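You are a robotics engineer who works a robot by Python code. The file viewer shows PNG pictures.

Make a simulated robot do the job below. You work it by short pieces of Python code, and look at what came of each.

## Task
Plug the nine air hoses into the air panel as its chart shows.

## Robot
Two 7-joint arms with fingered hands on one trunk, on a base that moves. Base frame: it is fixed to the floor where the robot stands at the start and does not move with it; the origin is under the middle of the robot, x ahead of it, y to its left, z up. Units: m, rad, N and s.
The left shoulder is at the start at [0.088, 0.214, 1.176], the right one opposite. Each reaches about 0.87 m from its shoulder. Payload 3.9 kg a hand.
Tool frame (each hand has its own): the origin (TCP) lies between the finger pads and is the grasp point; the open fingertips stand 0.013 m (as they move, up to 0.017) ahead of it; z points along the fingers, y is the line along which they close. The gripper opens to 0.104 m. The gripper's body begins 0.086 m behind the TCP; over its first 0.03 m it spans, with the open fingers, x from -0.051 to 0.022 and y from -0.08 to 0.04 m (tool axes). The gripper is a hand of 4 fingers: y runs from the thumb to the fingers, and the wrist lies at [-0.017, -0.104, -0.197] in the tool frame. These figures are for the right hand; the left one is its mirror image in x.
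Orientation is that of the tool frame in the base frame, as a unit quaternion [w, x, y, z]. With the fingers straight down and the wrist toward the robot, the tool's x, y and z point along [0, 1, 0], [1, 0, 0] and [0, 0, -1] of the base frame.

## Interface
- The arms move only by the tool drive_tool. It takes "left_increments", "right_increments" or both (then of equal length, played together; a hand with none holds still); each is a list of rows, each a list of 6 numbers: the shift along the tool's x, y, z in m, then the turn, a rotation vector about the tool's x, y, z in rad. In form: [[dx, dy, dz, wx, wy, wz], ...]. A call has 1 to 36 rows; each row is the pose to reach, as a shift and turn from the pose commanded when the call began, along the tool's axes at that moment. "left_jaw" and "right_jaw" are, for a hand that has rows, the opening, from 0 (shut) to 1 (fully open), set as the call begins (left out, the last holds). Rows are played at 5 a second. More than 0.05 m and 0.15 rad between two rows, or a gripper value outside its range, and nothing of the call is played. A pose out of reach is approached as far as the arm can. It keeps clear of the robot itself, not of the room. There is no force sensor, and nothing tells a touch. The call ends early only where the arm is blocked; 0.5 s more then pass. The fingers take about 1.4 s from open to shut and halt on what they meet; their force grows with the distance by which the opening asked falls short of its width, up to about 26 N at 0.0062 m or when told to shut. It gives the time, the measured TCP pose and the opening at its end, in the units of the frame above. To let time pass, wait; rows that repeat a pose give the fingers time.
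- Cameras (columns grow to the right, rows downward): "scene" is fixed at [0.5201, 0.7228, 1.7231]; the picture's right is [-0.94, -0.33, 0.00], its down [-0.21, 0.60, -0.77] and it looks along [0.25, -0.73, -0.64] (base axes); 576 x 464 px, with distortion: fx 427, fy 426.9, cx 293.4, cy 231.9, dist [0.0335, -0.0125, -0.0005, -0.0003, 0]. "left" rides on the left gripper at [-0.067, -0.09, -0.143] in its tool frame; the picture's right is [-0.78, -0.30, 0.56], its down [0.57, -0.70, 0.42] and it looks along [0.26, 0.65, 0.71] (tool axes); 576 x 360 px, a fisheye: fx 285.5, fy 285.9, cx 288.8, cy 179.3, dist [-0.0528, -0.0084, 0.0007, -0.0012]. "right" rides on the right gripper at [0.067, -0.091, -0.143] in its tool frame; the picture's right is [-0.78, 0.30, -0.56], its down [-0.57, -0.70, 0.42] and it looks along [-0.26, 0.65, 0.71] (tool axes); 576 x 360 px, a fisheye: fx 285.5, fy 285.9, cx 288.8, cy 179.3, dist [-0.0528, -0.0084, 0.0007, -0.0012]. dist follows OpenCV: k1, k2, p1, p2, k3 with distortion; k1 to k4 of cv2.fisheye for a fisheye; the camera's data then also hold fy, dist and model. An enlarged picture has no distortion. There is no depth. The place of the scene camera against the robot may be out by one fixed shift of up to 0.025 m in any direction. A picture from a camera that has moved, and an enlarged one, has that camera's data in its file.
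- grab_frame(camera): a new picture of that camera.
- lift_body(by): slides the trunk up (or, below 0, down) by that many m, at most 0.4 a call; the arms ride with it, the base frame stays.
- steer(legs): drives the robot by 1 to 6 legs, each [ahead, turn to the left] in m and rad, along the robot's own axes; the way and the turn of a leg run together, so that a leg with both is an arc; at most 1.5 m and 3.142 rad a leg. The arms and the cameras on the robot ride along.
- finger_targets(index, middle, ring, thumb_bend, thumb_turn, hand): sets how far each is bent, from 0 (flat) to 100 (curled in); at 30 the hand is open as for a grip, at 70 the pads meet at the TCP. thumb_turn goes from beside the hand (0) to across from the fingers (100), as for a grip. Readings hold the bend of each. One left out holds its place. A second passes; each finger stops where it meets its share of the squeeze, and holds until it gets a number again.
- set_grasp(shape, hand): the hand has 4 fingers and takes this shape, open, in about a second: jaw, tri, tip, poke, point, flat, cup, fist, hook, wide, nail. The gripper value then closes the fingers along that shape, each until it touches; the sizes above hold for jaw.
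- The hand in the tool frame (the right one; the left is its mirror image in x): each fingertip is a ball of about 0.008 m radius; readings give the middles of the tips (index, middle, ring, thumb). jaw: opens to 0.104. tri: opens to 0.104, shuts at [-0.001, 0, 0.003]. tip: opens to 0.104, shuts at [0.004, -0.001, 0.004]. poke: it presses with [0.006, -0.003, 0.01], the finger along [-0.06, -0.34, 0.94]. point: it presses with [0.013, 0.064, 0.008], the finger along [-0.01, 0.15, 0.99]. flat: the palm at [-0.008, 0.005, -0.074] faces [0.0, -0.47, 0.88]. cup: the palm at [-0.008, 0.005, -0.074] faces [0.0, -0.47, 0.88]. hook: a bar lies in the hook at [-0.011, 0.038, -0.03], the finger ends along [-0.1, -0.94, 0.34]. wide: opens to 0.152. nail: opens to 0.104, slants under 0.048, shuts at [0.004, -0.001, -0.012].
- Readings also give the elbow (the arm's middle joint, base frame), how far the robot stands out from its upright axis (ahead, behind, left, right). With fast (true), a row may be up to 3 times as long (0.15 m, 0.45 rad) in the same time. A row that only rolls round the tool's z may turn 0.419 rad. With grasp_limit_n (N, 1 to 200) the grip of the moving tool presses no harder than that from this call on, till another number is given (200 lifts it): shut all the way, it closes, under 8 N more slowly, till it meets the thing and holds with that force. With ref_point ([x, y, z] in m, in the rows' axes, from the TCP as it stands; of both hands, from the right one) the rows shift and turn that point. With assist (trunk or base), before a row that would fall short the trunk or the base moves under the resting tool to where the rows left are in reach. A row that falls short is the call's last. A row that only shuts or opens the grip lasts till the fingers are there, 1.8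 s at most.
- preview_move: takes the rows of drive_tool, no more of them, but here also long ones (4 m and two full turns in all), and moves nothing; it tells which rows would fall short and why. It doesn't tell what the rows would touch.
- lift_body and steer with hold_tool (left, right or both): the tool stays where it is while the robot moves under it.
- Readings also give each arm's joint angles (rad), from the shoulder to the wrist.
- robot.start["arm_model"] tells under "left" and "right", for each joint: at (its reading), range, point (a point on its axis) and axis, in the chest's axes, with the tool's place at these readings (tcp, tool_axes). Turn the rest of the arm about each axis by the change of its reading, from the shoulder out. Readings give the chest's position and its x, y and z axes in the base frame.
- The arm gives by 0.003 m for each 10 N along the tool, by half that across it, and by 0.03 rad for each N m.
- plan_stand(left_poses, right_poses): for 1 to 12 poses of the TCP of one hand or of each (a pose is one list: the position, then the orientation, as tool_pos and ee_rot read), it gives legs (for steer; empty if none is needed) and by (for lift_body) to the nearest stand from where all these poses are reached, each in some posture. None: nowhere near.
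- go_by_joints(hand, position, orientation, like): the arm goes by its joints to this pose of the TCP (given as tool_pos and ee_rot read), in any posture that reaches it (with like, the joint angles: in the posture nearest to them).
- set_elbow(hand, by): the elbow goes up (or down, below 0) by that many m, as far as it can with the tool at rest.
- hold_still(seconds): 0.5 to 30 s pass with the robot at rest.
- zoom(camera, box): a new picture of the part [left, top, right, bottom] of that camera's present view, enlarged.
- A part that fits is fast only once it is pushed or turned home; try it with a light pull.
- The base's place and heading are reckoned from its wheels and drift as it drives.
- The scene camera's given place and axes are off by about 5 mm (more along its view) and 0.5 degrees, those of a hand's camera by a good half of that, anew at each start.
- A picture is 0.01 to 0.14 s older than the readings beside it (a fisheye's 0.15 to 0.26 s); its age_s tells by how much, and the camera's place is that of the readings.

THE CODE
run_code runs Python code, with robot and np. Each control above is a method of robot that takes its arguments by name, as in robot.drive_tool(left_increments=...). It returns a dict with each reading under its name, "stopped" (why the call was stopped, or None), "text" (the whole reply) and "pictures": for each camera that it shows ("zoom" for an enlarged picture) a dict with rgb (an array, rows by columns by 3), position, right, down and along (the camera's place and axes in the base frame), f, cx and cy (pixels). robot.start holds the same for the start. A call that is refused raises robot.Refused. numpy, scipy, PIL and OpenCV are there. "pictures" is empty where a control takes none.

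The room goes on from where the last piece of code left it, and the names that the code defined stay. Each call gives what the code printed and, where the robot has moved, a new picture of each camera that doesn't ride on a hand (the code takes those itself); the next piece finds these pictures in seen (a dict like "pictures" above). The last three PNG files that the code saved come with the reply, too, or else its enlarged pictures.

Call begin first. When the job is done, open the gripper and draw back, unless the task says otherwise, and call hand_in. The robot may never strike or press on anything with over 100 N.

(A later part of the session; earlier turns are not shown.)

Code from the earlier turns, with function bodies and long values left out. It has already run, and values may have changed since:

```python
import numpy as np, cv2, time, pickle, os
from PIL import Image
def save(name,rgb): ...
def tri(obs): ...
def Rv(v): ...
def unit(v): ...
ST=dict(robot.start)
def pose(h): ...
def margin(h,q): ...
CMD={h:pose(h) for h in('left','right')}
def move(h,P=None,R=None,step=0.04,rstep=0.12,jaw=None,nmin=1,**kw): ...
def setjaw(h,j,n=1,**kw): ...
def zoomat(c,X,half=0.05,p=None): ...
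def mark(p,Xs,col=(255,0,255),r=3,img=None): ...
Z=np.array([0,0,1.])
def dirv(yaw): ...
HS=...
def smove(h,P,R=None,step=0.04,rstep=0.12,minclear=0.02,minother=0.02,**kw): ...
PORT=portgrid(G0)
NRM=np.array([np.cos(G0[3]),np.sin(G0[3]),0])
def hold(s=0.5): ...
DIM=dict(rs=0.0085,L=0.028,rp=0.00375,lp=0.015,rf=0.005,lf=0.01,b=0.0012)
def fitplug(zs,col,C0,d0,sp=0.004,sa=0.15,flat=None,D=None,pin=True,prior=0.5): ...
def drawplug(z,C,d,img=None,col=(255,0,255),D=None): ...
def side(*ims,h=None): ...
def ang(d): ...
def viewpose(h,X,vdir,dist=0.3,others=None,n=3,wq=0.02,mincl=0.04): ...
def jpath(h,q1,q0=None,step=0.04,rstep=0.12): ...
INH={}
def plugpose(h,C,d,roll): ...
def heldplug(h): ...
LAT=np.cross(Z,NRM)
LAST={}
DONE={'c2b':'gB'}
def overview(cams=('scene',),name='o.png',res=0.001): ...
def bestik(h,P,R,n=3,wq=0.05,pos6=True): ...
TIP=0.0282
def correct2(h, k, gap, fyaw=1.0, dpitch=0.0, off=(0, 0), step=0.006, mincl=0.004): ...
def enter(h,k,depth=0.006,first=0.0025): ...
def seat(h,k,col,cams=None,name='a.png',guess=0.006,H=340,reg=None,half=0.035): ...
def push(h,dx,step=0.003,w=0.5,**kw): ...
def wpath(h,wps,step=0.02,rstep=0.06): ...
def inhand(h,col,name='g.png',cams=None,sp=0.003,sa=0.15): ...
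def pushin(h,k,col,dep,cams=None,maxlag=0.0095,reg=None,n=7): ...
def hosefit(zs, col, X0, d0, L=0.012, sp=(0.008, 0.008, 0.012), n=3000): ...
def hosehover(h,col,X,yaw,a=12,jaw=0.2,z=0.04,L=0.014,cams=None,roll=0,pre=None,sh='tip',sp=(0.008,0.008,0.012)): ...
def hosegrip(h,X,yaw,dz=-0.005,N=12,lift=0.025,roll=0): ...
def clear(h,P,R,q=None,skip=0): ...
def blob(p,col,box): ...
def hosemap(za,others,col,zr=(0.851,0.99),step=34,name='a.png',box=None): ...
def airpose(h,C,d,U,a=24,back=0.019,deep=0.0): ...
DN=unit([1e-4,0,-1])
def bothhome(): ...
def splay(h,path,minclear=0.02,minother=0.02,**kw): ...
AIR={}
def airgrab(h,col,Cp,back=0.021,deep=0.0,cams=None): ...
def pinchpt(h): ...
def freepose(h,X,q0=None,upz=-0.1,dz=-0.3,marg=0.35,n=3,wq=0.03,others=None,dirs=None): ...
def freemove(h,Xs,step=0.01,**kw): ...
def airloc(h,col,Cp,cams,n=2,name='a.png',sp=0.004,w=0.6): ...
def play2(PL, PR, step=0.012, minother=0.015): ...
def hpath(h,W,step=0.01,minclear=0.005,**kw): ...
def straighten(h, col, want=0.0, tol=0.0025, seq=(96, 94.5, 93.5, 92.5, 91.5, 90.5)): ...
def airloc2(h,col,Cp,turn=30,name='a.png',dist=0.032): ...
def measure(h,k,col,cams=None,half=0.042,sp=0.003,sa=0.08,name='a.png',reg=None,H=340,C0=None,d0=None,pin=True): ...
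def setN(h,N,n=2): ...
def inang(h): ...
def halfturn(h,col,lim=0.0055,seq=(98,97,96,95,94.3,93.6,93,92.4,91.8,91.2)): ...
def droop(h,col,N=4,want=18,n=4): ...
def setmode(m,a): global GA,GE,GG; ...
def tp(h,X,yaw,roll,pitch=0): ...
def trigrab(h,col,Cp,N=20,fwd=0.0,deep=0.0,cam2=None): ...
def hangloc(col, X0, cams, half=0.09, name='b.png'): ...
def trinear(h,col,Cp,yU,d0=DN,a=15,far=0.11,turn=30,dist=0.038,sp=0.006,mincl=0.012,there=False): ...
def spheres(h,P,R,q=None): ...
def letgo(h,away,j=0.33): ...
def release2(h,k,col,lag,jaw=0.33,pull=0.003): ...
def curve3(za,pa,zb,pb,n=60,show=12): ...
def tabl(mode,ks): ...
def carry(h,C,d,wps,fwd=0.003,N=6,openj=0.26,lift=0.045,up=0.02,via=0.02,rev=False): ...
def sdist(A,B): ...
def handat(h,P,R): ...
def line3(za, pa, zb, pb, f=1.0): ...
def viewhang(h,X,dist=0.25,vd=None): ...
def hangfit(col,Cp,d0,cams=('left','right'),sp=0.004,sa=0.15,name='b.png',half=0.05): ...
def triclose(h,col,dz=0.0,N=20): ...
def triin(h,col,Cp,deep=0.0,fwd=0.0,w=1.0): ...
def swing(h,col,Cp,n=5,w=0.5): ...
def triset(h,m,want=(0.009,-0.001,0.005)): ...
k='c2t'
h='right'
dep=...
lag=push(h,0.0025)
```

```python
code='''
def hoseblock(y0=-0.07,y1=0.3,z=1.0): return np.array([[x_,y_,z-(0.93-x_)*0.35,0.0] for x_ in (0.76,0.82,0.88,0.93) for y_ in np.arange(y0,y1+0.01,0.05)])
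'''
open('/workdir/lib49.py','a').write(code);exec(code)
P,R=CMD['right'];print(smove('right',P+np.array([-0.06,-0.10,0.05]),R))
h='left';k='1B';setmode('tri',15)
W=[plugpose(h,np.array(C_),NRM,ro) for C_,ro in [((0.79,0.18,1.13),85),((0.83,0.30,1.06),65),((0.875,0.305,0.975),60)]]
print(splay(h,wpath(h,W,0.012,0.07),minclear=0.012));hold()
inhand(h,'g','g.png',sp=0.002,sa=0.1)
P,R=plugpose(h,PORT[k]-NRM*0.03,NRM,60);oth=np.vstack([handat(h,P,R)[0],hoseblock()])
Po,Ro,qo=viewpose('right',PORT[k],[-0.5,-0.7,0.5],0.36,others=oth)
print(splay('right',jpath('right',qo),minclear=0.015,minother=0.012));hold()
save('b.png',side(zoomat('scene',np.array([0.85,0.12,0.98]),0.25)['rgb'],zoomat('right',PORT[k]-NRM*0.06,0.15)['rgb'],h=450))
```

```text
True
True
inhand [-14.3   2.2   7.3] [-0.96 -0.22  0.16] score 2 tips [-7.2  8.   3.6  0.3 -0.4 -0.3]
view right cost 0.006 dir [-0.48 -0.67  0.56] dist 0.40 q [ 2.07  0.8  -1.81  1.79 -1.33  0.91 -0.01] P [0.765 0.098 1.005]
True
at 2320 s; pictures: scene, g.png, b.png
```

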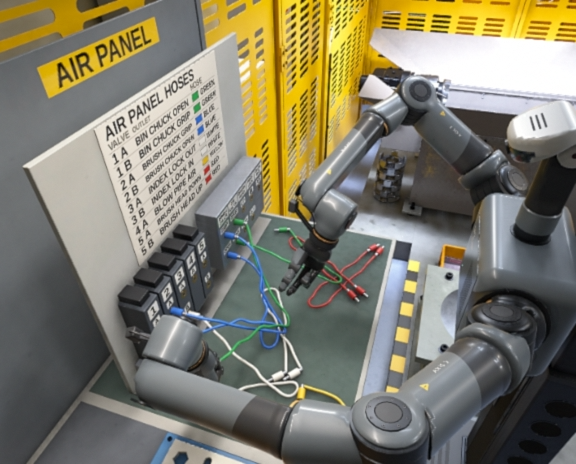

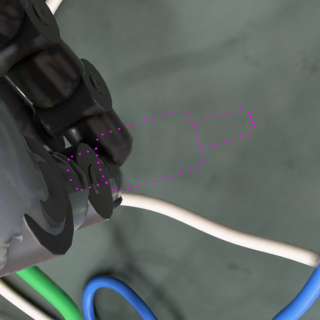

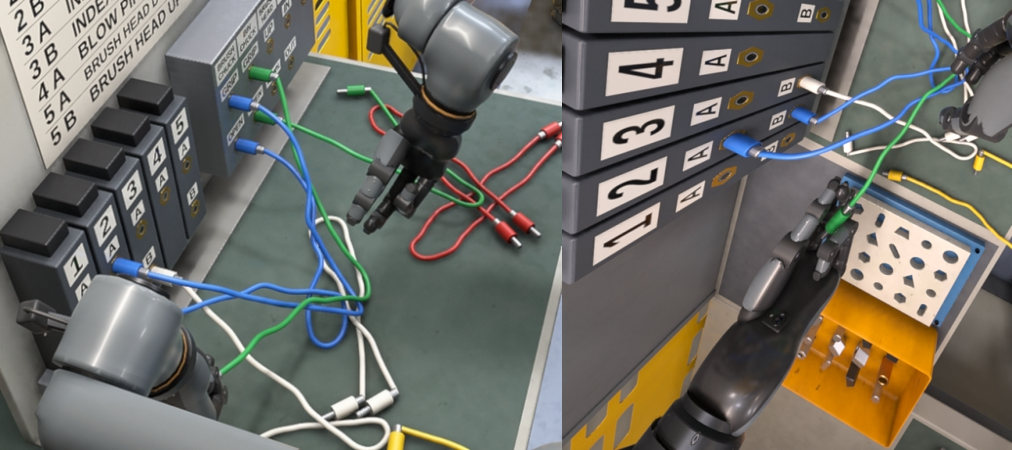

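```python
X=pose('left')[0]+np.array([-0.02,-0.02,0]);zr=zoomat('right',X,0.07);zl=zoomat('left',X+np.array([-0.02,-0.05,0]),0.12);zs_=zoomat('scene',X+np.array([-0.03,-0.06,0]),0.1)
save('a.png',side(zr['rgb'],zl['rgb'],zs_['rgb'],h=430));print(np.array(ST['left_fingertips'])*1e3,pose('left')[0])
```

```text
[[ -7.2   8.    3.6]
 [ 11.3   2.6   1.3]
 [ 30.3  -4.1 -63.7]
 [  0.3  -0.4  -0.3]] [0.8596 0.3032 0.9805]
at 2320 s; pictures: a.png
```

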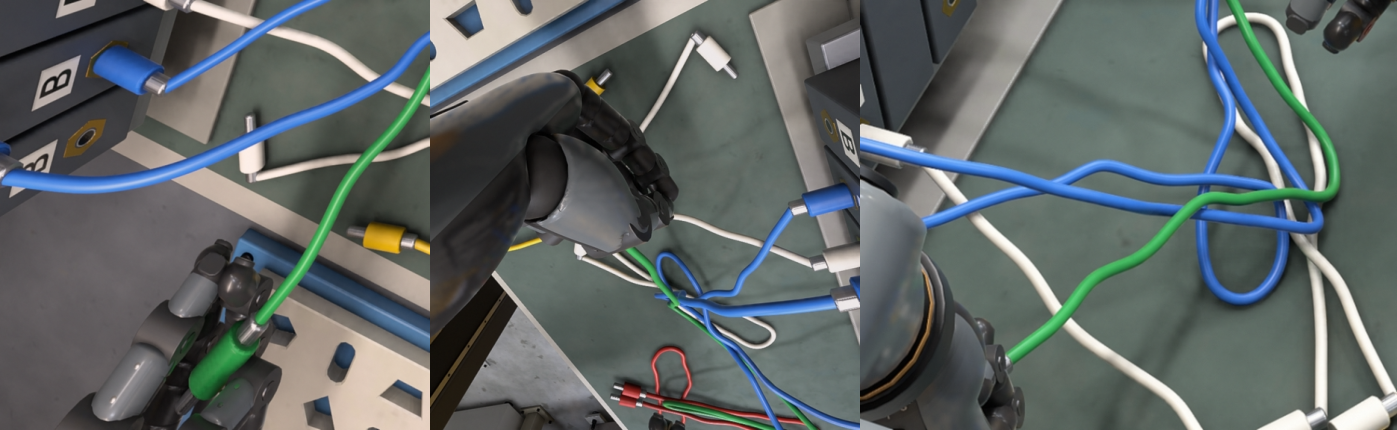

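```python
X=np.array([0.80,0.20,0.94]);zr=zoomat('right',X,0.12);zl=zoomat('left',X,0.14);zs_=zoomat('scene',X,0.13)
G=hosemap(zs_,[zr,zl],'g',zr=(0.87,1.02),step=30)
a=np.array(Image.open('a.png'));save('a.png',side(a,zr['rgb'],h=500))
```

```text
0(820,249,958) 1(809,205,936) 2(815,228,947) 3(799,150,910) 4(807,181,926) 5(804,50,880) 6(788,132,892) 7(788,114,978)
at 2320 s; pictures: a.png
```

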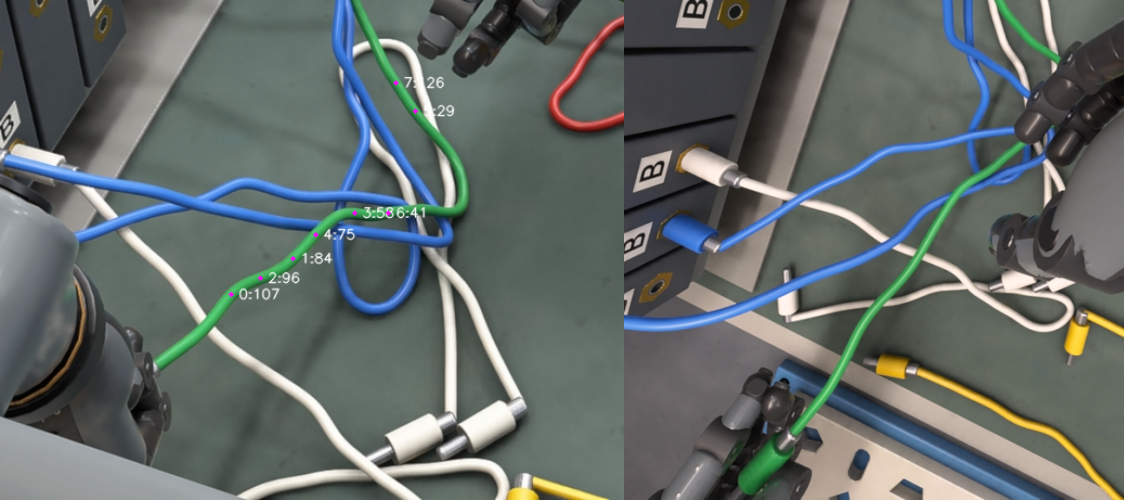

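```python
X1,d1=hosehover('right','g',np.array([0.8105,0.21,0.938]),78,a=25,jaw=0.2,z=0.04,cams=['right','scene'],sp=(0.004,0.004,0.005))
if X1 is not None:
    zs=[zoomat(c,X1,0.05) for c in ('right','left','scene')];X2,d2,s,Xs=hosefit(zs[:2],'g',np.array([0.8105,0.21,0.938]),unit(dirv(78)+Z*0.45),0.014,(0.004,0.004,0.005));print(X2,ang(d2),s)
    save('b.png',side(*[mark(z_,Xs,r=3) for z_ in zs],h=350))
```

```text
hose [0.8171 0.2086 0.9267] (67.3, 16.4) score 1.5
[0.8117 0.2082 0.9413] (80.1, 25.8) 1.471256516519411
at 2327 s; pictures: scene, a.png, b.png
```

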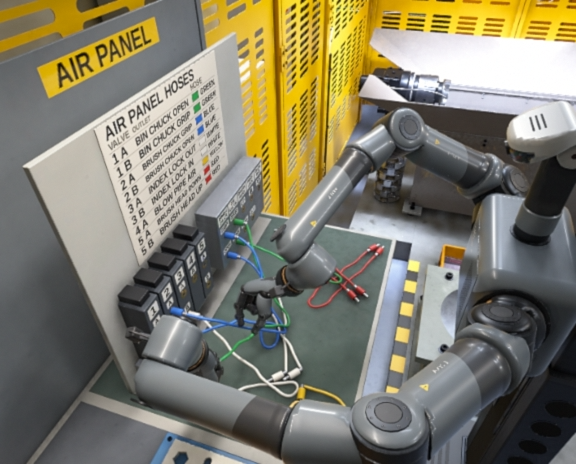

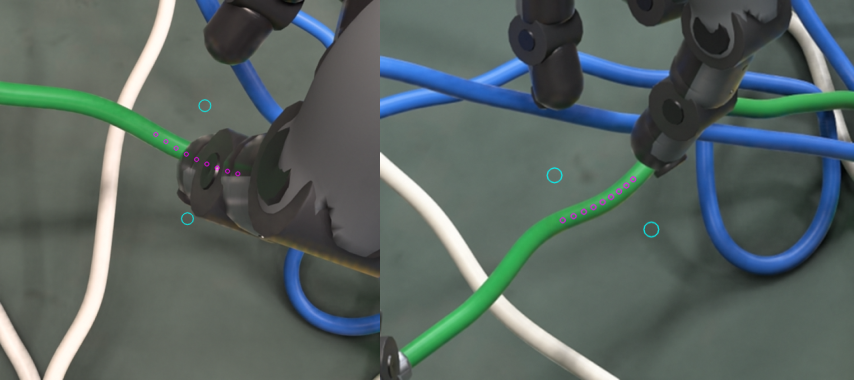

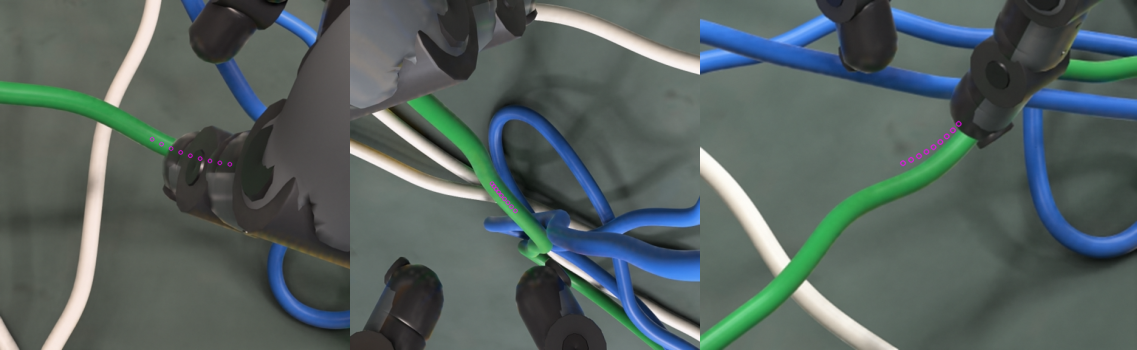

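```python
setmode('tip',25);X=np.array([0.814,0.210,0.935]);hosegrip('right',X,78,dz=-0.008,N=14,lift=0.02)
save('a.png',side(*[zoomat(c,X+Z*0.015,0.06)['rgb'] for c in ('right','left','scene')],h=380))
```

```text
tips [ 6.7  6.9  5.5 -0.4 -6.1  4. ]
at 2333 s; pictures: scene, a.png
```

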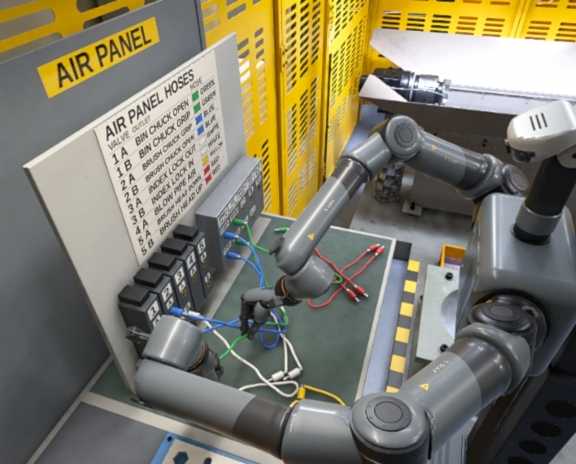

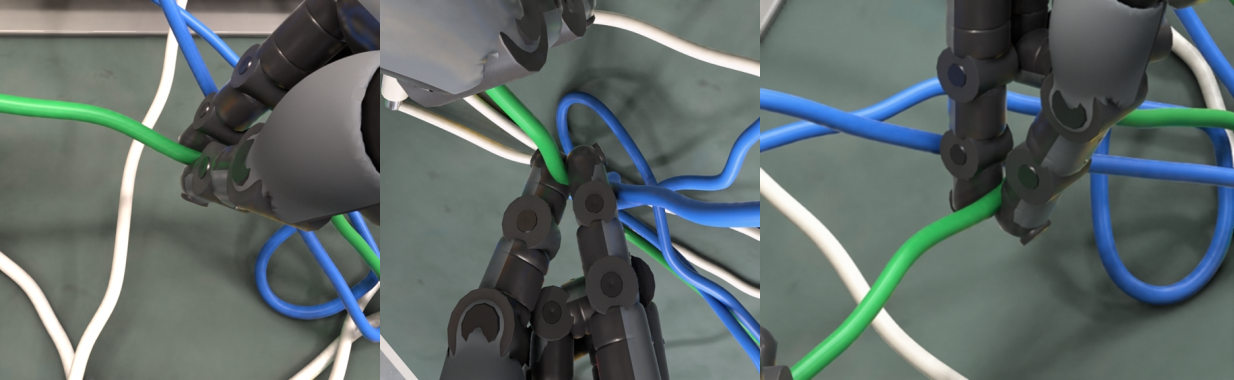

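```python
setjaw('left',0.4);P,R=CMD['left']
print(smove('left',P+np.array([0.015,0.05,0.0]),R,step=0.008,minclear=0.008,minother=0.01),smove('left',P+np.array([-0.06,0.08,0.10]),R,step=0.02,minclear=0.008,minother=0.01))
print(hpath('right',[((0.80,0.19,1.02),82,8,0),((0.75,0.08,1.16),90,28,0)],step=0.015));hold(1.0)
X0=np.array([0.75,0.17,1.11]);U0=dirv(85);setmode('tri',18);P,R=airpose('left',X0,DN,U0,18,back=0.026);q=bestik('left',P+U0*0.12,R)
print(splay('left',jpath('left',q),minclear=0.015,minother=0.015));hold(1.5)
Cp=hangloc('g',X0,['left','right'],half=0.08)
```

```text
True True
moved True
True
Traceback (most recent call last):
  File "code305", line 5, in <module>
    print(splay('left',jpath('left',q),minclear=0.015,minother=0.015));hold(1.5)
                       ~~~~~^^^^^^^^^^
TypeError: unsupported operand type(s) for -: 'NoneType' and 'float'
at 2344 s; pictures: scene
```

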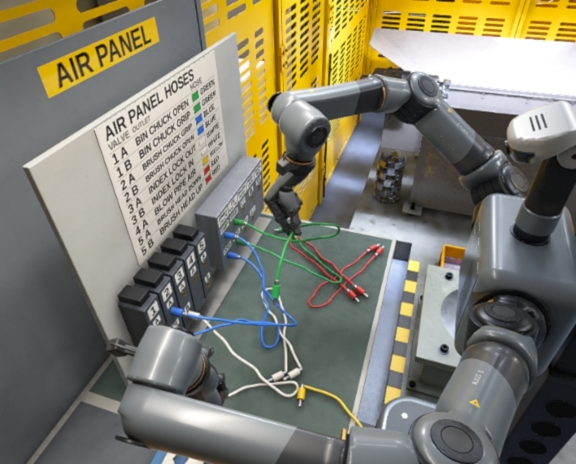

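```python
Cp=hangloc('g',np.array([0.75,0.16,1.08]),['right','scene'],half=0.07)
for off in ([0,0,0],[0,-0.05,0.04]):
  for yU in (85,100,115,130):
    out=[]
    for a_ in (12,18):
      for di in (0,0.1):
        setmode('tri',a_);P,R=airpose('left',Cp+off,DN,dirv(yU),a_,back=0.0);q=bestik('left',P+dirv(yU)*di,R,n=2);out.append(None if q is None else (round(margin('left',q),2),round(clear('left',P+dirv(yU)*di,R,q)[0],3)))
    print(off,yU,out)
```

```text
hang [0.752  0.1885 1.0889] [0.0019 0.0019]
[0, 0, 0] 85 [None, None, (0.03, 0.061), None]
[0, 0, 0] 100 [(0.3, 0.109), (0.06, 0.141), (0.3, 0.11), (0.07, 0.162)]
[0, 0, 0] 115 [(0.59, 0.163), (0.36, 0.142), (0.59, 0.162), (0.37, 0.161)]
[0, 0, 0] 130 [(0.5, 0.166), (0.43, 0.153), (0.53, 0.183), (0.44, 0.17)]
[0, -0.05, 0.04] 85 [(0.12, 0.054), None, (0.12, 0.055), None]
[0, -0.05, 0.04] 100 [(0.41, 0.103), (0.17, 0.157), (0.4, 0.102), (0.17, 0.16)]
[0, -0.05, 0.04] 115 [(0.68, 0.162), (0.48, 0.198), (0.7, 0.157), (0.48, 0.216)]
[0, -0.05, 0.04] 130 [(0.5, 0.197), (0.51, 0.167), (0.53, 0.197), (0.56, 0.142)]
at 2344 s; pictures: b.png
```

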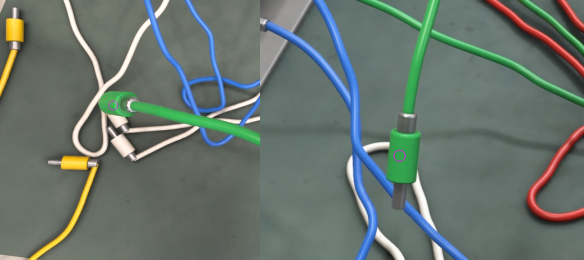

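```python
P,R=CMD['right'];move('right',P+np.array([0,-0.03,0.03]),R,step=0.006);Cp=Cp+np.array([0,-0.03,0.03])
Cp=trinear('left','g',Cp,120,a=18,turn=-15,far=0.08)
if Cp is not None:
    hold(2);Cp,dp=hangfit('g',Cp,AIR['dd'],sp=0.003,sa=0.1)
```

```text
first [0.7518 0.1499 1.1231] [-0.14  0.16 -0.98] 44
 two views [0.7523 0.1528 1.1226] [-0.12  0.32 -0.94] 34 | again [0.7528 0.1505 1.1225] 46
 hangfit [0.7526 0.1552 1.1241] [-0.06  0.18 -0.98] 33
at 2356 s; pictures: scene, a.png, b.png
```

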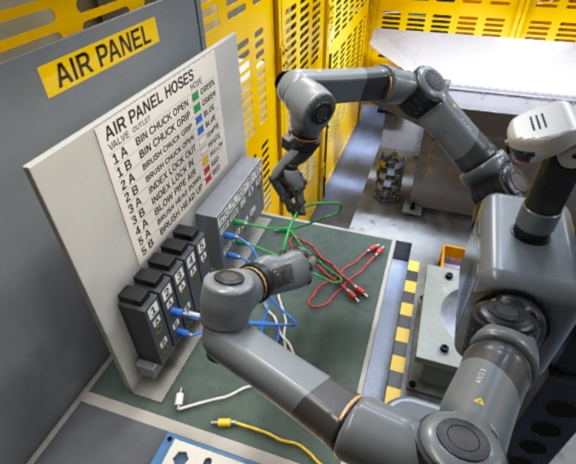

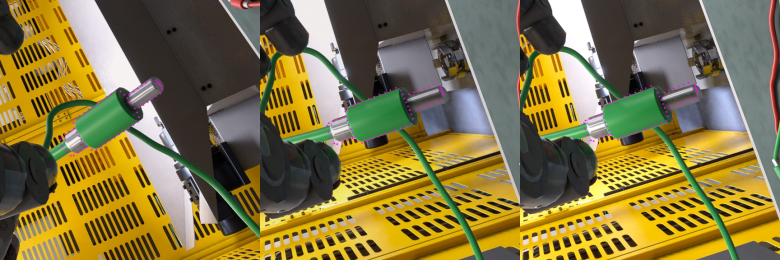

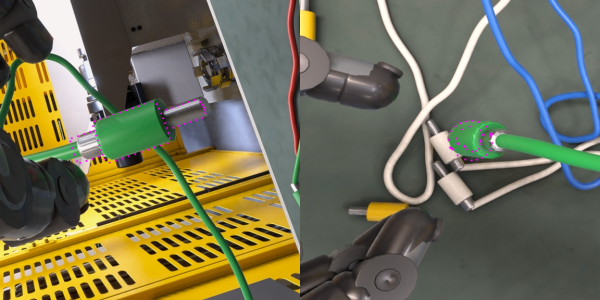

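```python
code='''
def triservo(h,col,C,d,want=(0.0098,-0.001,0.0047),pit=17,backs=(0.02,0.0,0.0),w=1.0):
    sx=1 if h=='right' else -1;o='left' if h=='right' else 'right';c=np.array(want)*[sx,1,1];u=np.array([sx*np.cos(np.radians(pit)),0,np.sin(np.radians(pit))]);up=np.array([sx*u[2],0,-abs(u[0])]);U0=AIR['U']
    for b in backs:
        d=unit(d);U=unit(U0-d*(d@U0));R=np.array([d,U,np.cross(d,U)]).T@np.array([u,up,np.cross(u,up)]);P=C-R@c+U*b
        e=pose(h)[0]-CMD[h][0] if b==0 and np.linalg.norm(P-CMD[h][0])<0.006 else 0
        if not smove(h,P-e,R,step=0.008,rstep=0.06,minclear=0.008,minother=0.008,) : return None,None
        hold(w);z=zoomat(h,C,0.04);C,d,s=fitplug([z],col,C,d,0.003,0.1);Pm,Rm=pose(h);print('  in hand',(Rm.T@(C-Pm)*1e3).round(1),(Rm.T@d).round(2),'%.0f'%s)
    AIR['U']=U;AIR['dd']=d;save('a.png',side(drawplug(z,C,d),zoomat(o,C,0.04)['rgb'],h=360));return C,d
'''
open('/workdir/lib49.py','a').write(code);exec(code)
Cp,dp=triservo('left','g',np.array([0.7526,0.1525,1.1228]),unit([-0.12,0.3,-0.94]))
```

```text
in hand [-2.5 -1.7 24.6] [-0.98 -0.1   0.19] 47
  in hand [-11.   -4.7   3.5] [-0.98 -0.08  0.15] 54
  in hand [-11.7   1.3   5.9] [-0.99 -0.11  0.09] 52
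at 2362 s; pictures: scene, a.png
```

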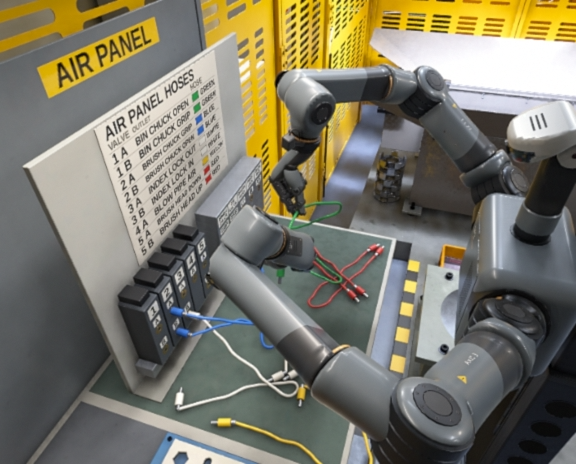

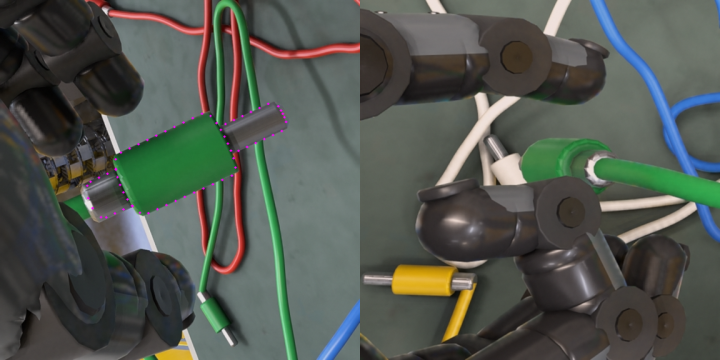

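```python
P,R=CMD['left'];move('left',P+AIR['U']*0.03,R,step=0.008);hold(2)
zs=[zoomat(c,Cp,0.045) for c in ('left','right','scene')]
save('a.png',side(*[z['rgb'] for z in zs],h=432));print([z['rgb'].shape for z in zs],[unit(Cp-z['position']).round(2) for z in zs],dp)
```

```text
[(576, 576, 3), (576, 576, 3), (461, 576, 3)] [array([ 0.12, -0.82, -0.55]), array([-0.02,  0.21, -0.98]), array([ 0.27, -0.66, -0.7 ])] [-0.0932  0.7418 -0.6641]
at 2366 s; pictures: scene, a.png
```

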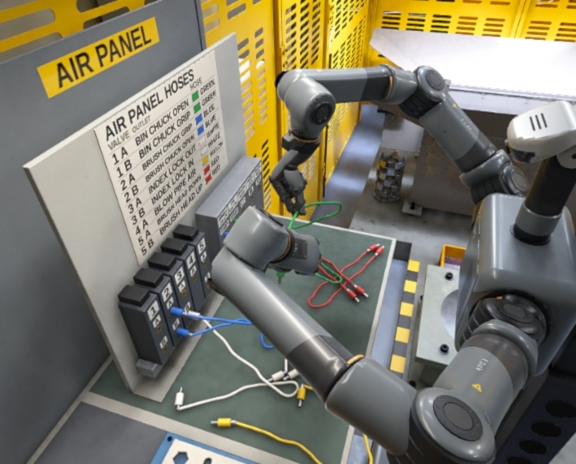

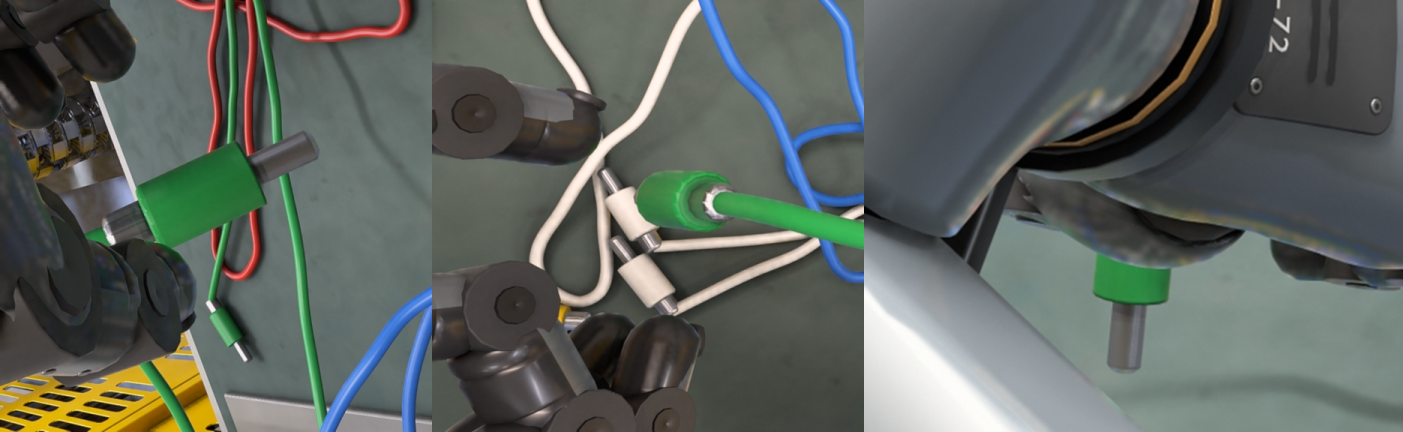

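```python
for d0 in ([0,0.3,-0.95],[0,0.6,-0.8],[0,0.8,-0.6]):
    for use in ([0],[1],[0,1]):
        C_,d_,s=fitplug([zs[i] for i in use],'g',Cp,unit(d0),0.004,0.2);print(d0,use,C_,d_.round(2),'%.1f'%s)
f_=576/432
Tp,e1=tri([(zs[0],np.array([313,145])*f_),(zs[2],np.array([1124-864,368])*461/432)]);print(Tp,e1,unit(Tp-C_))
C_,d_,s=fitplug(zs[:2],'g',Cp,unit([0,0.6,-0.8]),0.004,0.2);save('a.png',side(*[drawplug(z,C_,d_) for z in zs],h=432));print(DIM)
```

```text
[0, 0.3, -0.95] [0] [0.7523 0.1521 1.1214] [-0.05  0.31 -0.95] 48.9
[0, 0.3, -0.95] [1] [0.7544 0.1532 1.1207] [-0.1   0.56 -0.82] 38.2
[0, 0.3, -0.95] [0, 1] [0.7519 0.1558 1.1233] [-0.04  0.22 -0.98] 31.1
[0, 0.6, -0.8] [0] [0.7522 0.1527 1.1213] [-0.11  0.74 -0.66] 52.4
[0, 0.6, -0.8] [1] [0.7544 0.1533 1.1205] [-0.1   0.56 -0.82] 38.2
[0, 0.6, -0.8] [0, 1] [0.7544 0.1532 1.1206] [-0.09  0.56 -0.82] 26.9
[0, 0.8, -0.6] [0] [0.7522 0.1524 1.1211] [-0.11  0.75 -0.66] 52.5
[0, 0.8, -0.6] [1] [0.7544 0.1534 1.12  ] [-0.1   0.56 -0.82] 38.1
[0, 0.8, -0.6] [0, 1] [0.7537 0.1544 1.1222] [-0.17  0.7  -0.7 ] 28.2
[0.7487 0.1714 1.0981] [0.0021947761290211135, 0.0021947761290210606] [-0.1654  0.57   -0.8048]
{'rs': 0.008, 'L': 0.025, 'rp': 0.00345, 'lp': 0.0157, 'rf': 0.00475, 'lf': 0.01, 'b': 0.0012}
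at 2366 s; pictures: a.png
```

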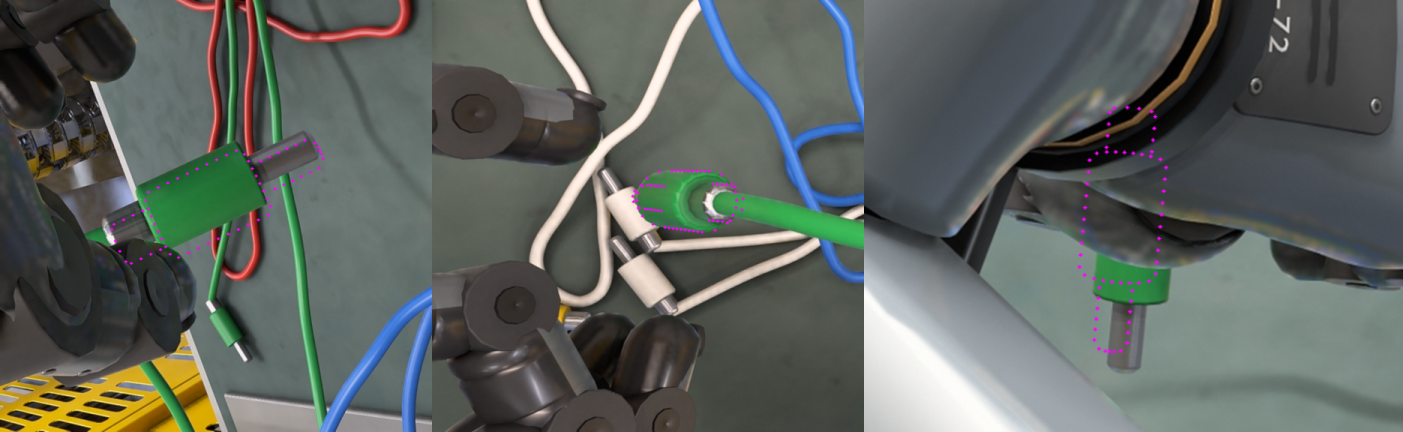

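```python
code='''
def triat(h,col,C,d,want=(0.0098,-0.001,0.0047),pit=16,back=0.02,w=1.0,H=420):
    sx=1 if h=='right' else -1;o='left' if h=='right' else 'right';c=np.array(want)*[sx,1,1];u=np.array([sx*np.cos(np.radians(pit)),0,np.sin(np.radians(pit))]);up=np.array([sx*u[2],0,-abs(u[0])]);U0=AIR['U']
    d=unit(d);U=unit(U0-d*(d@U0));R=np.array([d,U,np.cross(d,U)]).T@np.array([u,up,np.cross(u,up)]);P=C-R@c;AIR['U']=U;AIR['dd']=d
    if back and not smove(h,P+U*back,R,step=0.008,rstep=0.06,minclear=0.008,minother=0.008): return None
    move(h,P,R,step=0.007,nmin=2);hold(w);Pm,Rm=pose(h);TW=Pm+np.array(ST[h+'_fingertips'])[[0,1,3]]@Rm.T;zs=[zoomat(c_,C,0.04) for c_ in (h,o)];out=[]
    for z in zs:
        C_,d_,s=fitplug([z],col,C,d,0.0025,0.02 if z is zs[0] else 0.08);print('  in hand',(Rm.T@(C_-Pm)*1e3).round(1),(Rm.T@d_).round(2),'%.0f'%s);out.append(mark(z,TW,(0,255,255),int(0.008*z['f']/((C-z['position'])@z['along'])),drawplug(z,C_,d_)))
    save('a.png',side(*out,h=H));return True
'''
open('/workdir/lib49.py','a').write(code);exec(code)
AIR['U']=dirv(112);triat('left','g',np.array([0.7528,0.1527,1.121]),[-0.11,0.56,-0.82],H=560)
```

```text
in hand [-9.9 -2.1  2.6] [-0.96 -0.02  0.28] 51
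  in hand [-10.8  -4.    2.7] [-0.97  0.01  0.23] 30
at 2369 s; pictures: scene, a.png
```

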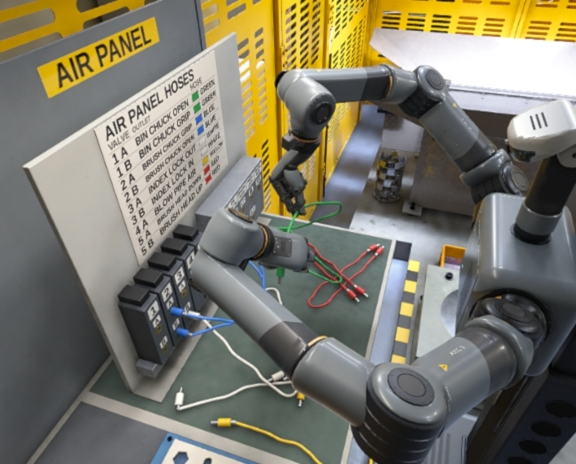

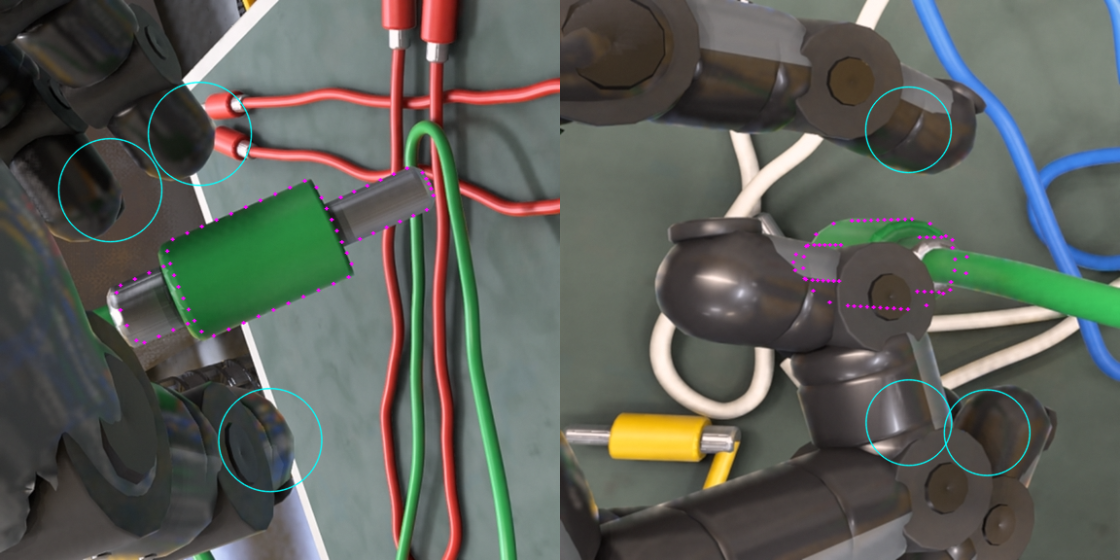

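```python
triset('left',[-10.2,-2.6,2.65],want=(0.0085,-0.001,0.004));triclose('left','g',0.0,N=20);hold(2)
C,d=heldplug('left');zs=[zoomat(c,C,0.04) for c in ('left','right')];Pm,Rm=pose('left')
for z in zs:
    C_,d_,s=fitplug([z],'g',C,Rm@unit([-0.96,-0.05,0.28]),0.002,0.03 if z is zs[0] else 0.1);print((Rm.T@(C_-Pm)*1e3).round(1),(Rm.T@d_).round(2),s)
print(np.array(ST['left_fingertips'])*1e3)
```

```text
w 0.0073 [[-8.3, 11.7, 4.4], [11.1, 7.5, 4.7], [0.5, -16.0, 2.6]]
inhand [-10.6  -1.5   4.2] [-0.98 -0.1   0.16] score 46 tips [ -8.3  11.7   4.4   0.5 -16.    2.6]
[-10.7  -0.3   7.3] [-0.96 -0.07  0.28] 39.04775333404541
[-6.9 -1.5  7.1] [-0.88  0.08  0.46] 28.184667587280273
[[ -7.4  11.4   5.2]
 [ 11.1   7.5   4.7]
 [ 28.9  -5.6 -63.2]
 [  1.2 -15.6   2.9]]
at 2375 s; pictures: scene, g.png
```

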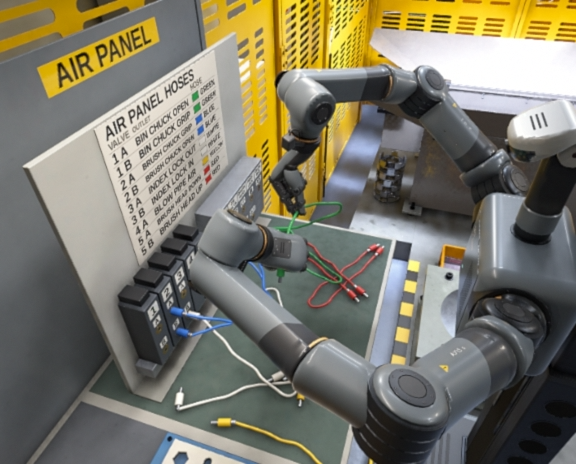

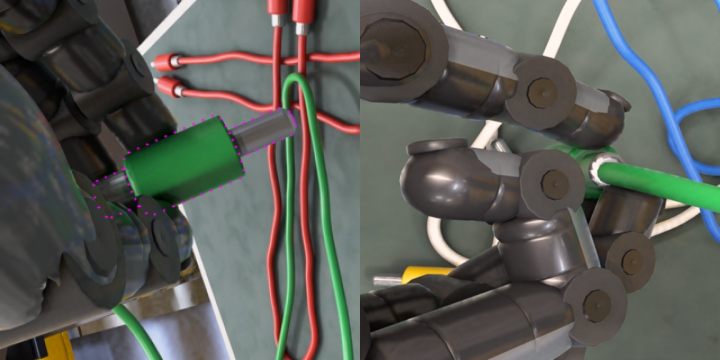

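```python
INH['left']=(np.array([-0.0103,-0.001,0.006]),unit([-0.955,-0.08,0.28]))
setmode('tip',12);print(letgo('right',(-0.02,-0.10,0.03)))
h='left';k='1B';setmode('tri',15)
for ro in (27,40,55):
    P,R=plugpose(h,PORT[k]-NRM*0.0125,NRM,ro);q=bestik(h,P,R);print(ro,margin(h,q),clear(h,P,R,q))
W=[plugpose(h,np.array(C_),NRM,ro) for C_,ro in [((0.80,0.20,1.09),60)]]
print(splay(h,wpath(h,W,0.01,0.06),minclear=0.012));hold()
print(np.array(ST['left_fingertips'])[[0,1,3]]*1e3);inhand(h,'g','g.png',sp=0.002,sa=0.04)
```

```text
True
27 0.7049325424050696 (0.002835882858806444, (2, 12))
40 0.8096198129542551 (0.0018282557811353274, (2, 12))
55 0.7795144531131637 (0.008386606822699323, (2, 0))
True
[[ -7.4  11.4   5.2]
 [ 10.1   6.5   4.8]
 [  1.2 -15.6   2.9]]
inhand [-9.2 -2.7  6.6] [-0.97 -0.12  0.19] score 46 tips [ -7.4  11.4   5.2   1.2 -15.6   2.9]
at 2386 s; pictures: scene, g.png
```

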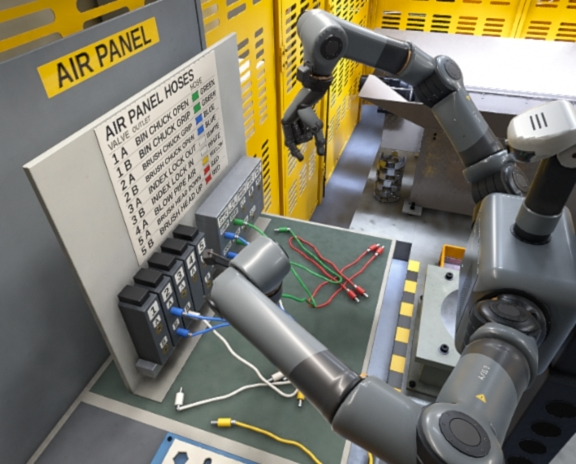

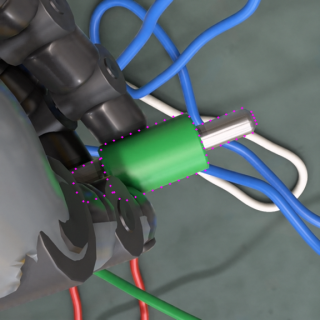

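```python
INH['left']=(np.array([-0.0098,-0.002,0.006]),unit([-0.96,-0.1,0.25]))
W=[plugpose(h,np.array(C_),NRM,ro) for C_,ro in [((0.86,0.29,1.05),60),((0.89,0.305,0.975),60),(PORT[k]-NRM*(0.02+TIP),60)]]
print(splay(h,wpath(h,W,0.01,0.06),minclear=0.012));hold()
print(np.array(ST['left_fingertips'])[[0,1,3]]*1e3)
P,R=plugpose(h,PORT[k]-NRM*0.02,NRM,60);oth=np.vstack([handat(h,P,R)[0],hoseblock()])
Po,Ro,qo=viewpose('right',PORT[k],[-0.62,-0.55,0.55],0.36,others=oth)
print(splay('right',jpath('right',qo),minclear=0.015,minother=0.012));hold()
measure(h,k,'g',sp=0.004,sa=0.1,H=420)
```

```text
True
[[ -7.4  11.4   5.2]
 [ 10.1   6.5   4.8]
 [  1.2 -15.9   3.3]]
view right cost 0.001 dir [-0.62 -0.55  0.56] dist 0.37 q [ 1.94  0.7  -1.61  1.41 -1.7   0.9  -2.6 ] P [0.88  0.086 1.045]
True
 reg left [0. 0. 0.] q 0.29; reg right [0. 0. 0.] q 0.27;
 tip gap 20.3 left -6.8 up -4.9 | yaw -4.7 pitch -10.9 | score 29 | inhand [-9.9 -1.9  8. ] [-0.91  0.03  0.41]
at 2396 s; pictures: scene, a.png
```

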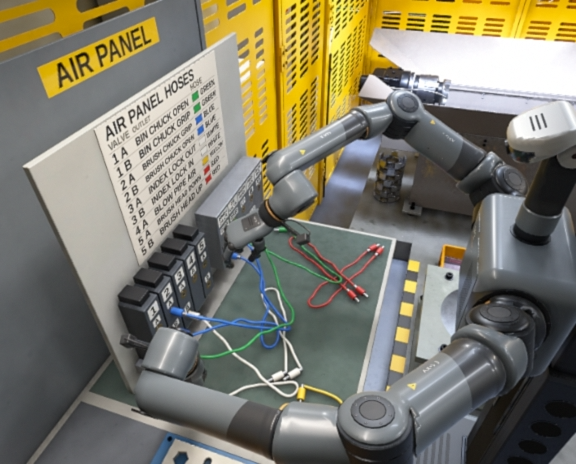

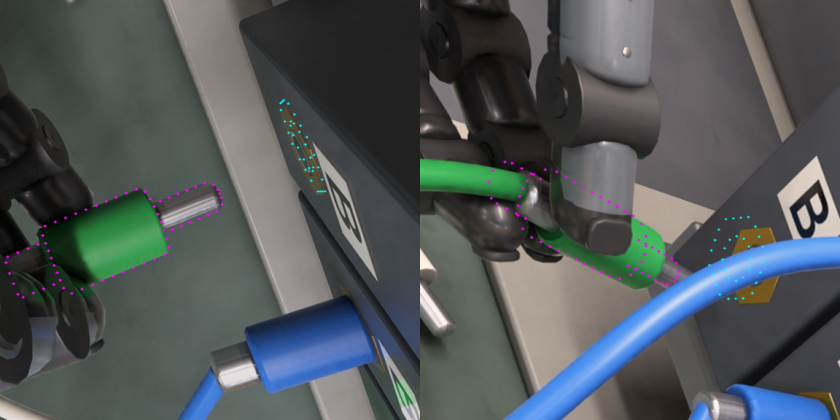

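```python
Po,Ro,qo=viewpose('right',PORT[k]-NRM*0.01,[-0.6,-0.75,0.29],0.40,others=oth,n=4)
print(splay('right',jpath('right',qo),minclear=0.015,minother=0.012));hold()
measure(h,k,'g',sp=0.003,sa=0.1,H=420)
```

```text
view right cost 0.004 dir [-0.56 -0.77  0.31] dist 0.40 q [ 1.2   0.76 -1.07  1.89 -1.5   0.89  0.6 ] P [0.702 0.159 1.004]
True
 reg left [0. 0. 0.] q 0.30; reg right [1.1 1.1 4.6] q 0.50;
 tip gap 20.9 left -7.6 up -7.2 | yaw -4.8 pitch -12.6 | score 36 | inhand [-9.3 -1.1  9.2] [-0.9   0.05  0.43]
at 2404 s; pictures: scene, a.png
```

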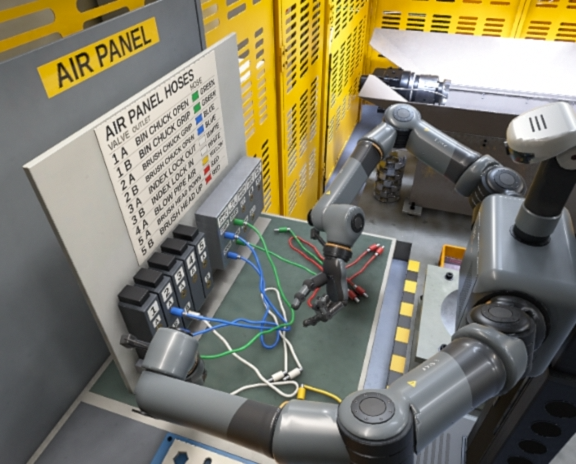

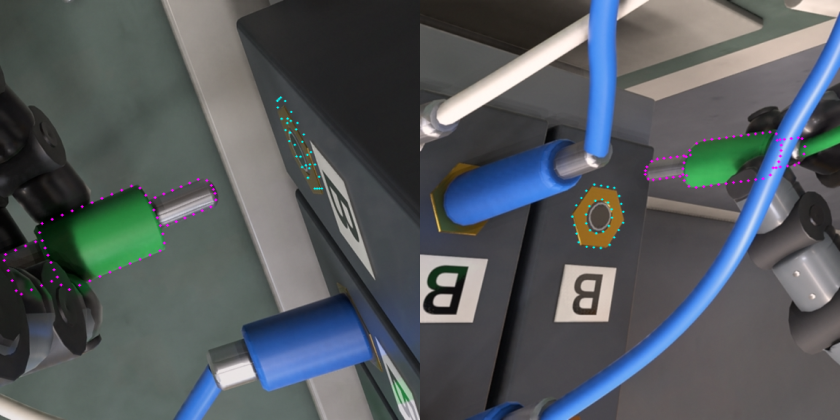

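```python
code='''
def align(h,k,col,gap,f=1.0,**kw):
    p=np.degrees(np.arcsin(LAST['d'][2]));ok=correct2(h,k,gap,fyaw=f,dpitch=p*f);hold();measure(h,k,col,sp=0.0025,sa=0.06,H=400,**kw);return ok
'''
open('/workdir/lib49.py','a').write(code);exec(code)
align(h,k,'g',0.007)
```

```text
clear 0.030 (2, 0) home 0.007 (2, 0)
 reg left [-0.4 -0.5  0.2] q 0.48; reg right [1.2 0.8 4.4] q 0.48;
 tip gap 6.3 left 3.0 up 0.9 | yaw 0.3 pitch 1.0 | score 39 | inhand [-9.9 -0.8  6.8] [-0.91  0.03  0.41]
at 2406 s; pictures: scene, a.png
```

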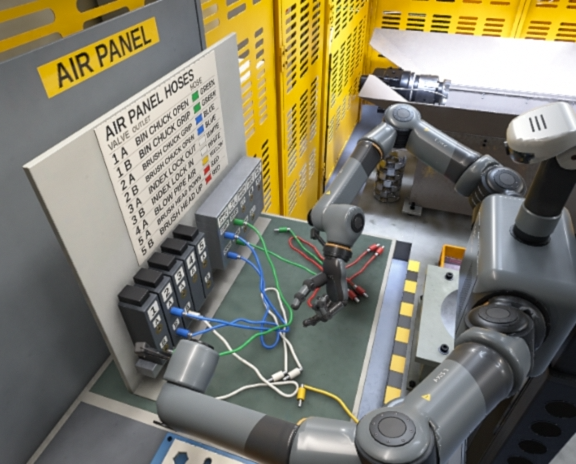

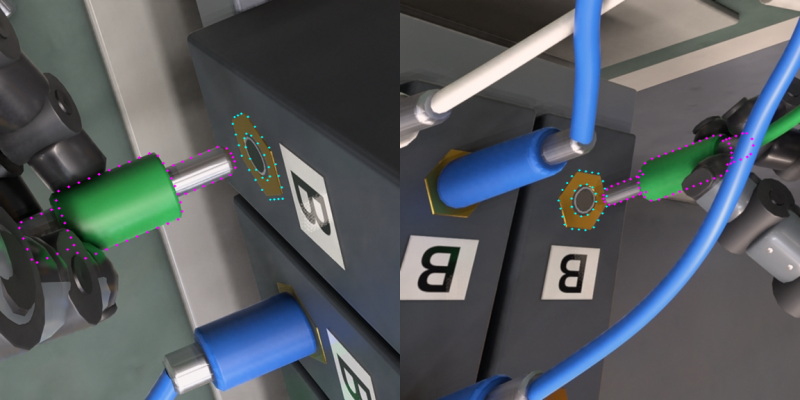

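```python
code='''
def finish(h,k,col,cams=None,tol=0.0016):
    for i in range(3):
        align(h,k,col,0.003,f=0.0);T=LAST['C']+LAST['d']*TIP-PORT[k]
        if np.hypot(T@LAT,T[2])<tol and LAST['s']>22: break
    else: print('NOT ENTERED');return None,None
    a=np.array(Image.open('a.png'));save('b.png',a)
    enter(h,k);dep=seat(h,k,col,cams)[0];lag=0
    if dep>0.003: dep,lag=pushin(h,k,col,dep,cams)
    return dep,lag
'''
open('/workdir/lib49.py','a').write(code);exec(code)
dep,lag=finish(h,k,'g')
```

```text
clear 0.026 (2, 0) home 0.007 (2, 0)
 reg left [-0.7 -1.1  0.4] q 0.44; reg right [1.3 0.7 4.1] q 0.43;
 tip gap 2.6 left -0.4 up 0.1 | yaw 0.1 pitch 0.6 | score 36 | inhand [-10.9  -0.8   7.5] [-0.91  0.04  0.41]
entered; lag 0.8 lat -2.6 up 0.2 [ -7.7  10.1   5.    1.7 -15.7   3.5]
 depth 4.7 of 15.7 | left -0.5 up 0.9 | yaw -0.9 pitch 2.4 | score 25
push 0.005 lag 1.8 lat -2.5 up 0.1 [ -8.3   9.9   4.9   2.6 -14.5   2.7]
 depth 9.5 of 15.7 | left -0.9 up 1.0 | yaw -1.5 pitch 1.2 | score 25
push 0.005 lag 4.9 lat -2.2 up -0.4 [ -8.3   9.9   4.9   3.5 -14.4   2.9]
 depth 11.0 of 15.7 | left -0.5 up 0.5 | yaw -0.6 pitch 0.1 | score 29
push 0.005 lag 4.3 lat -1.8 up -0.3 [ -7.6   9.8   4.7   5.5 -15.1   2.8]
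 depth 18.5 of 15.7 | left 1.1 up 0.3 | yaw 0.3 pitch 1.1 | score 21
at 2414 s; pictures: scene, b.png, a.png
```

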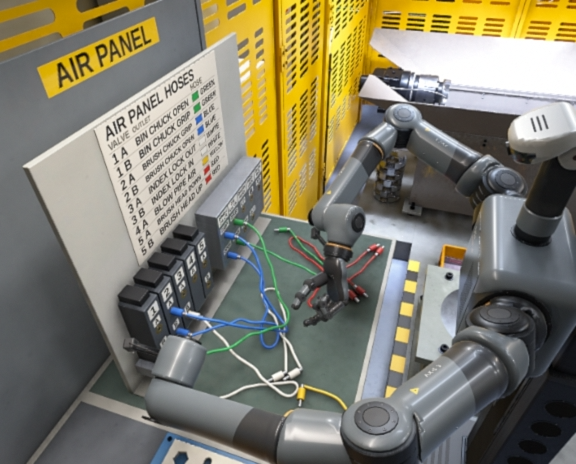

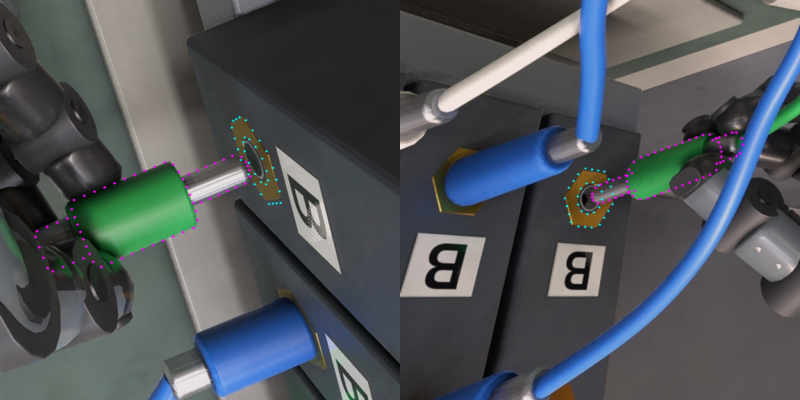

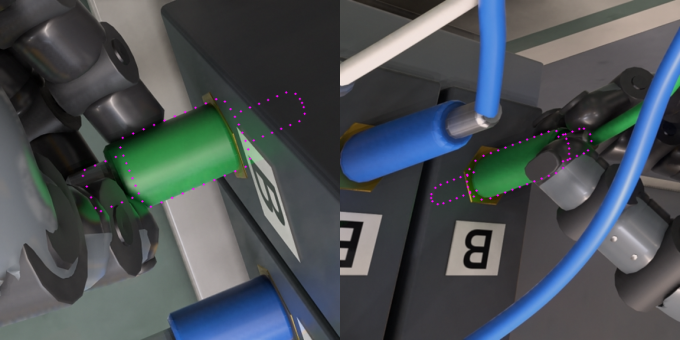

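```python
lag=push(h,0.0015);setmode('tri',15);release2(h,k,'g',lag);DONE['1B']='gA'
P,R=CMD['right'];smove('right',P+np.array([-0.02,-0.05,0.08]),R)
print(bothhome()); overview(); save('b.png',zoomat('scene',np.array([0.8,0.05,0.92]),0.3)['rgb'])
```

```text
push 0.0015 lag 5.5 lat -1.9 up -0.3 [ -7.6   9.8   4.7   5.5 -15.1   2.8]
push -0.00846968994719768 lag -1.2 lat -3.1 up 0.2 [ -7.7   9.3   5.3   2.4 -14.4   3.3]
True True None
at 2433 s; pictures: scene, s.png, o.png, b.png
```

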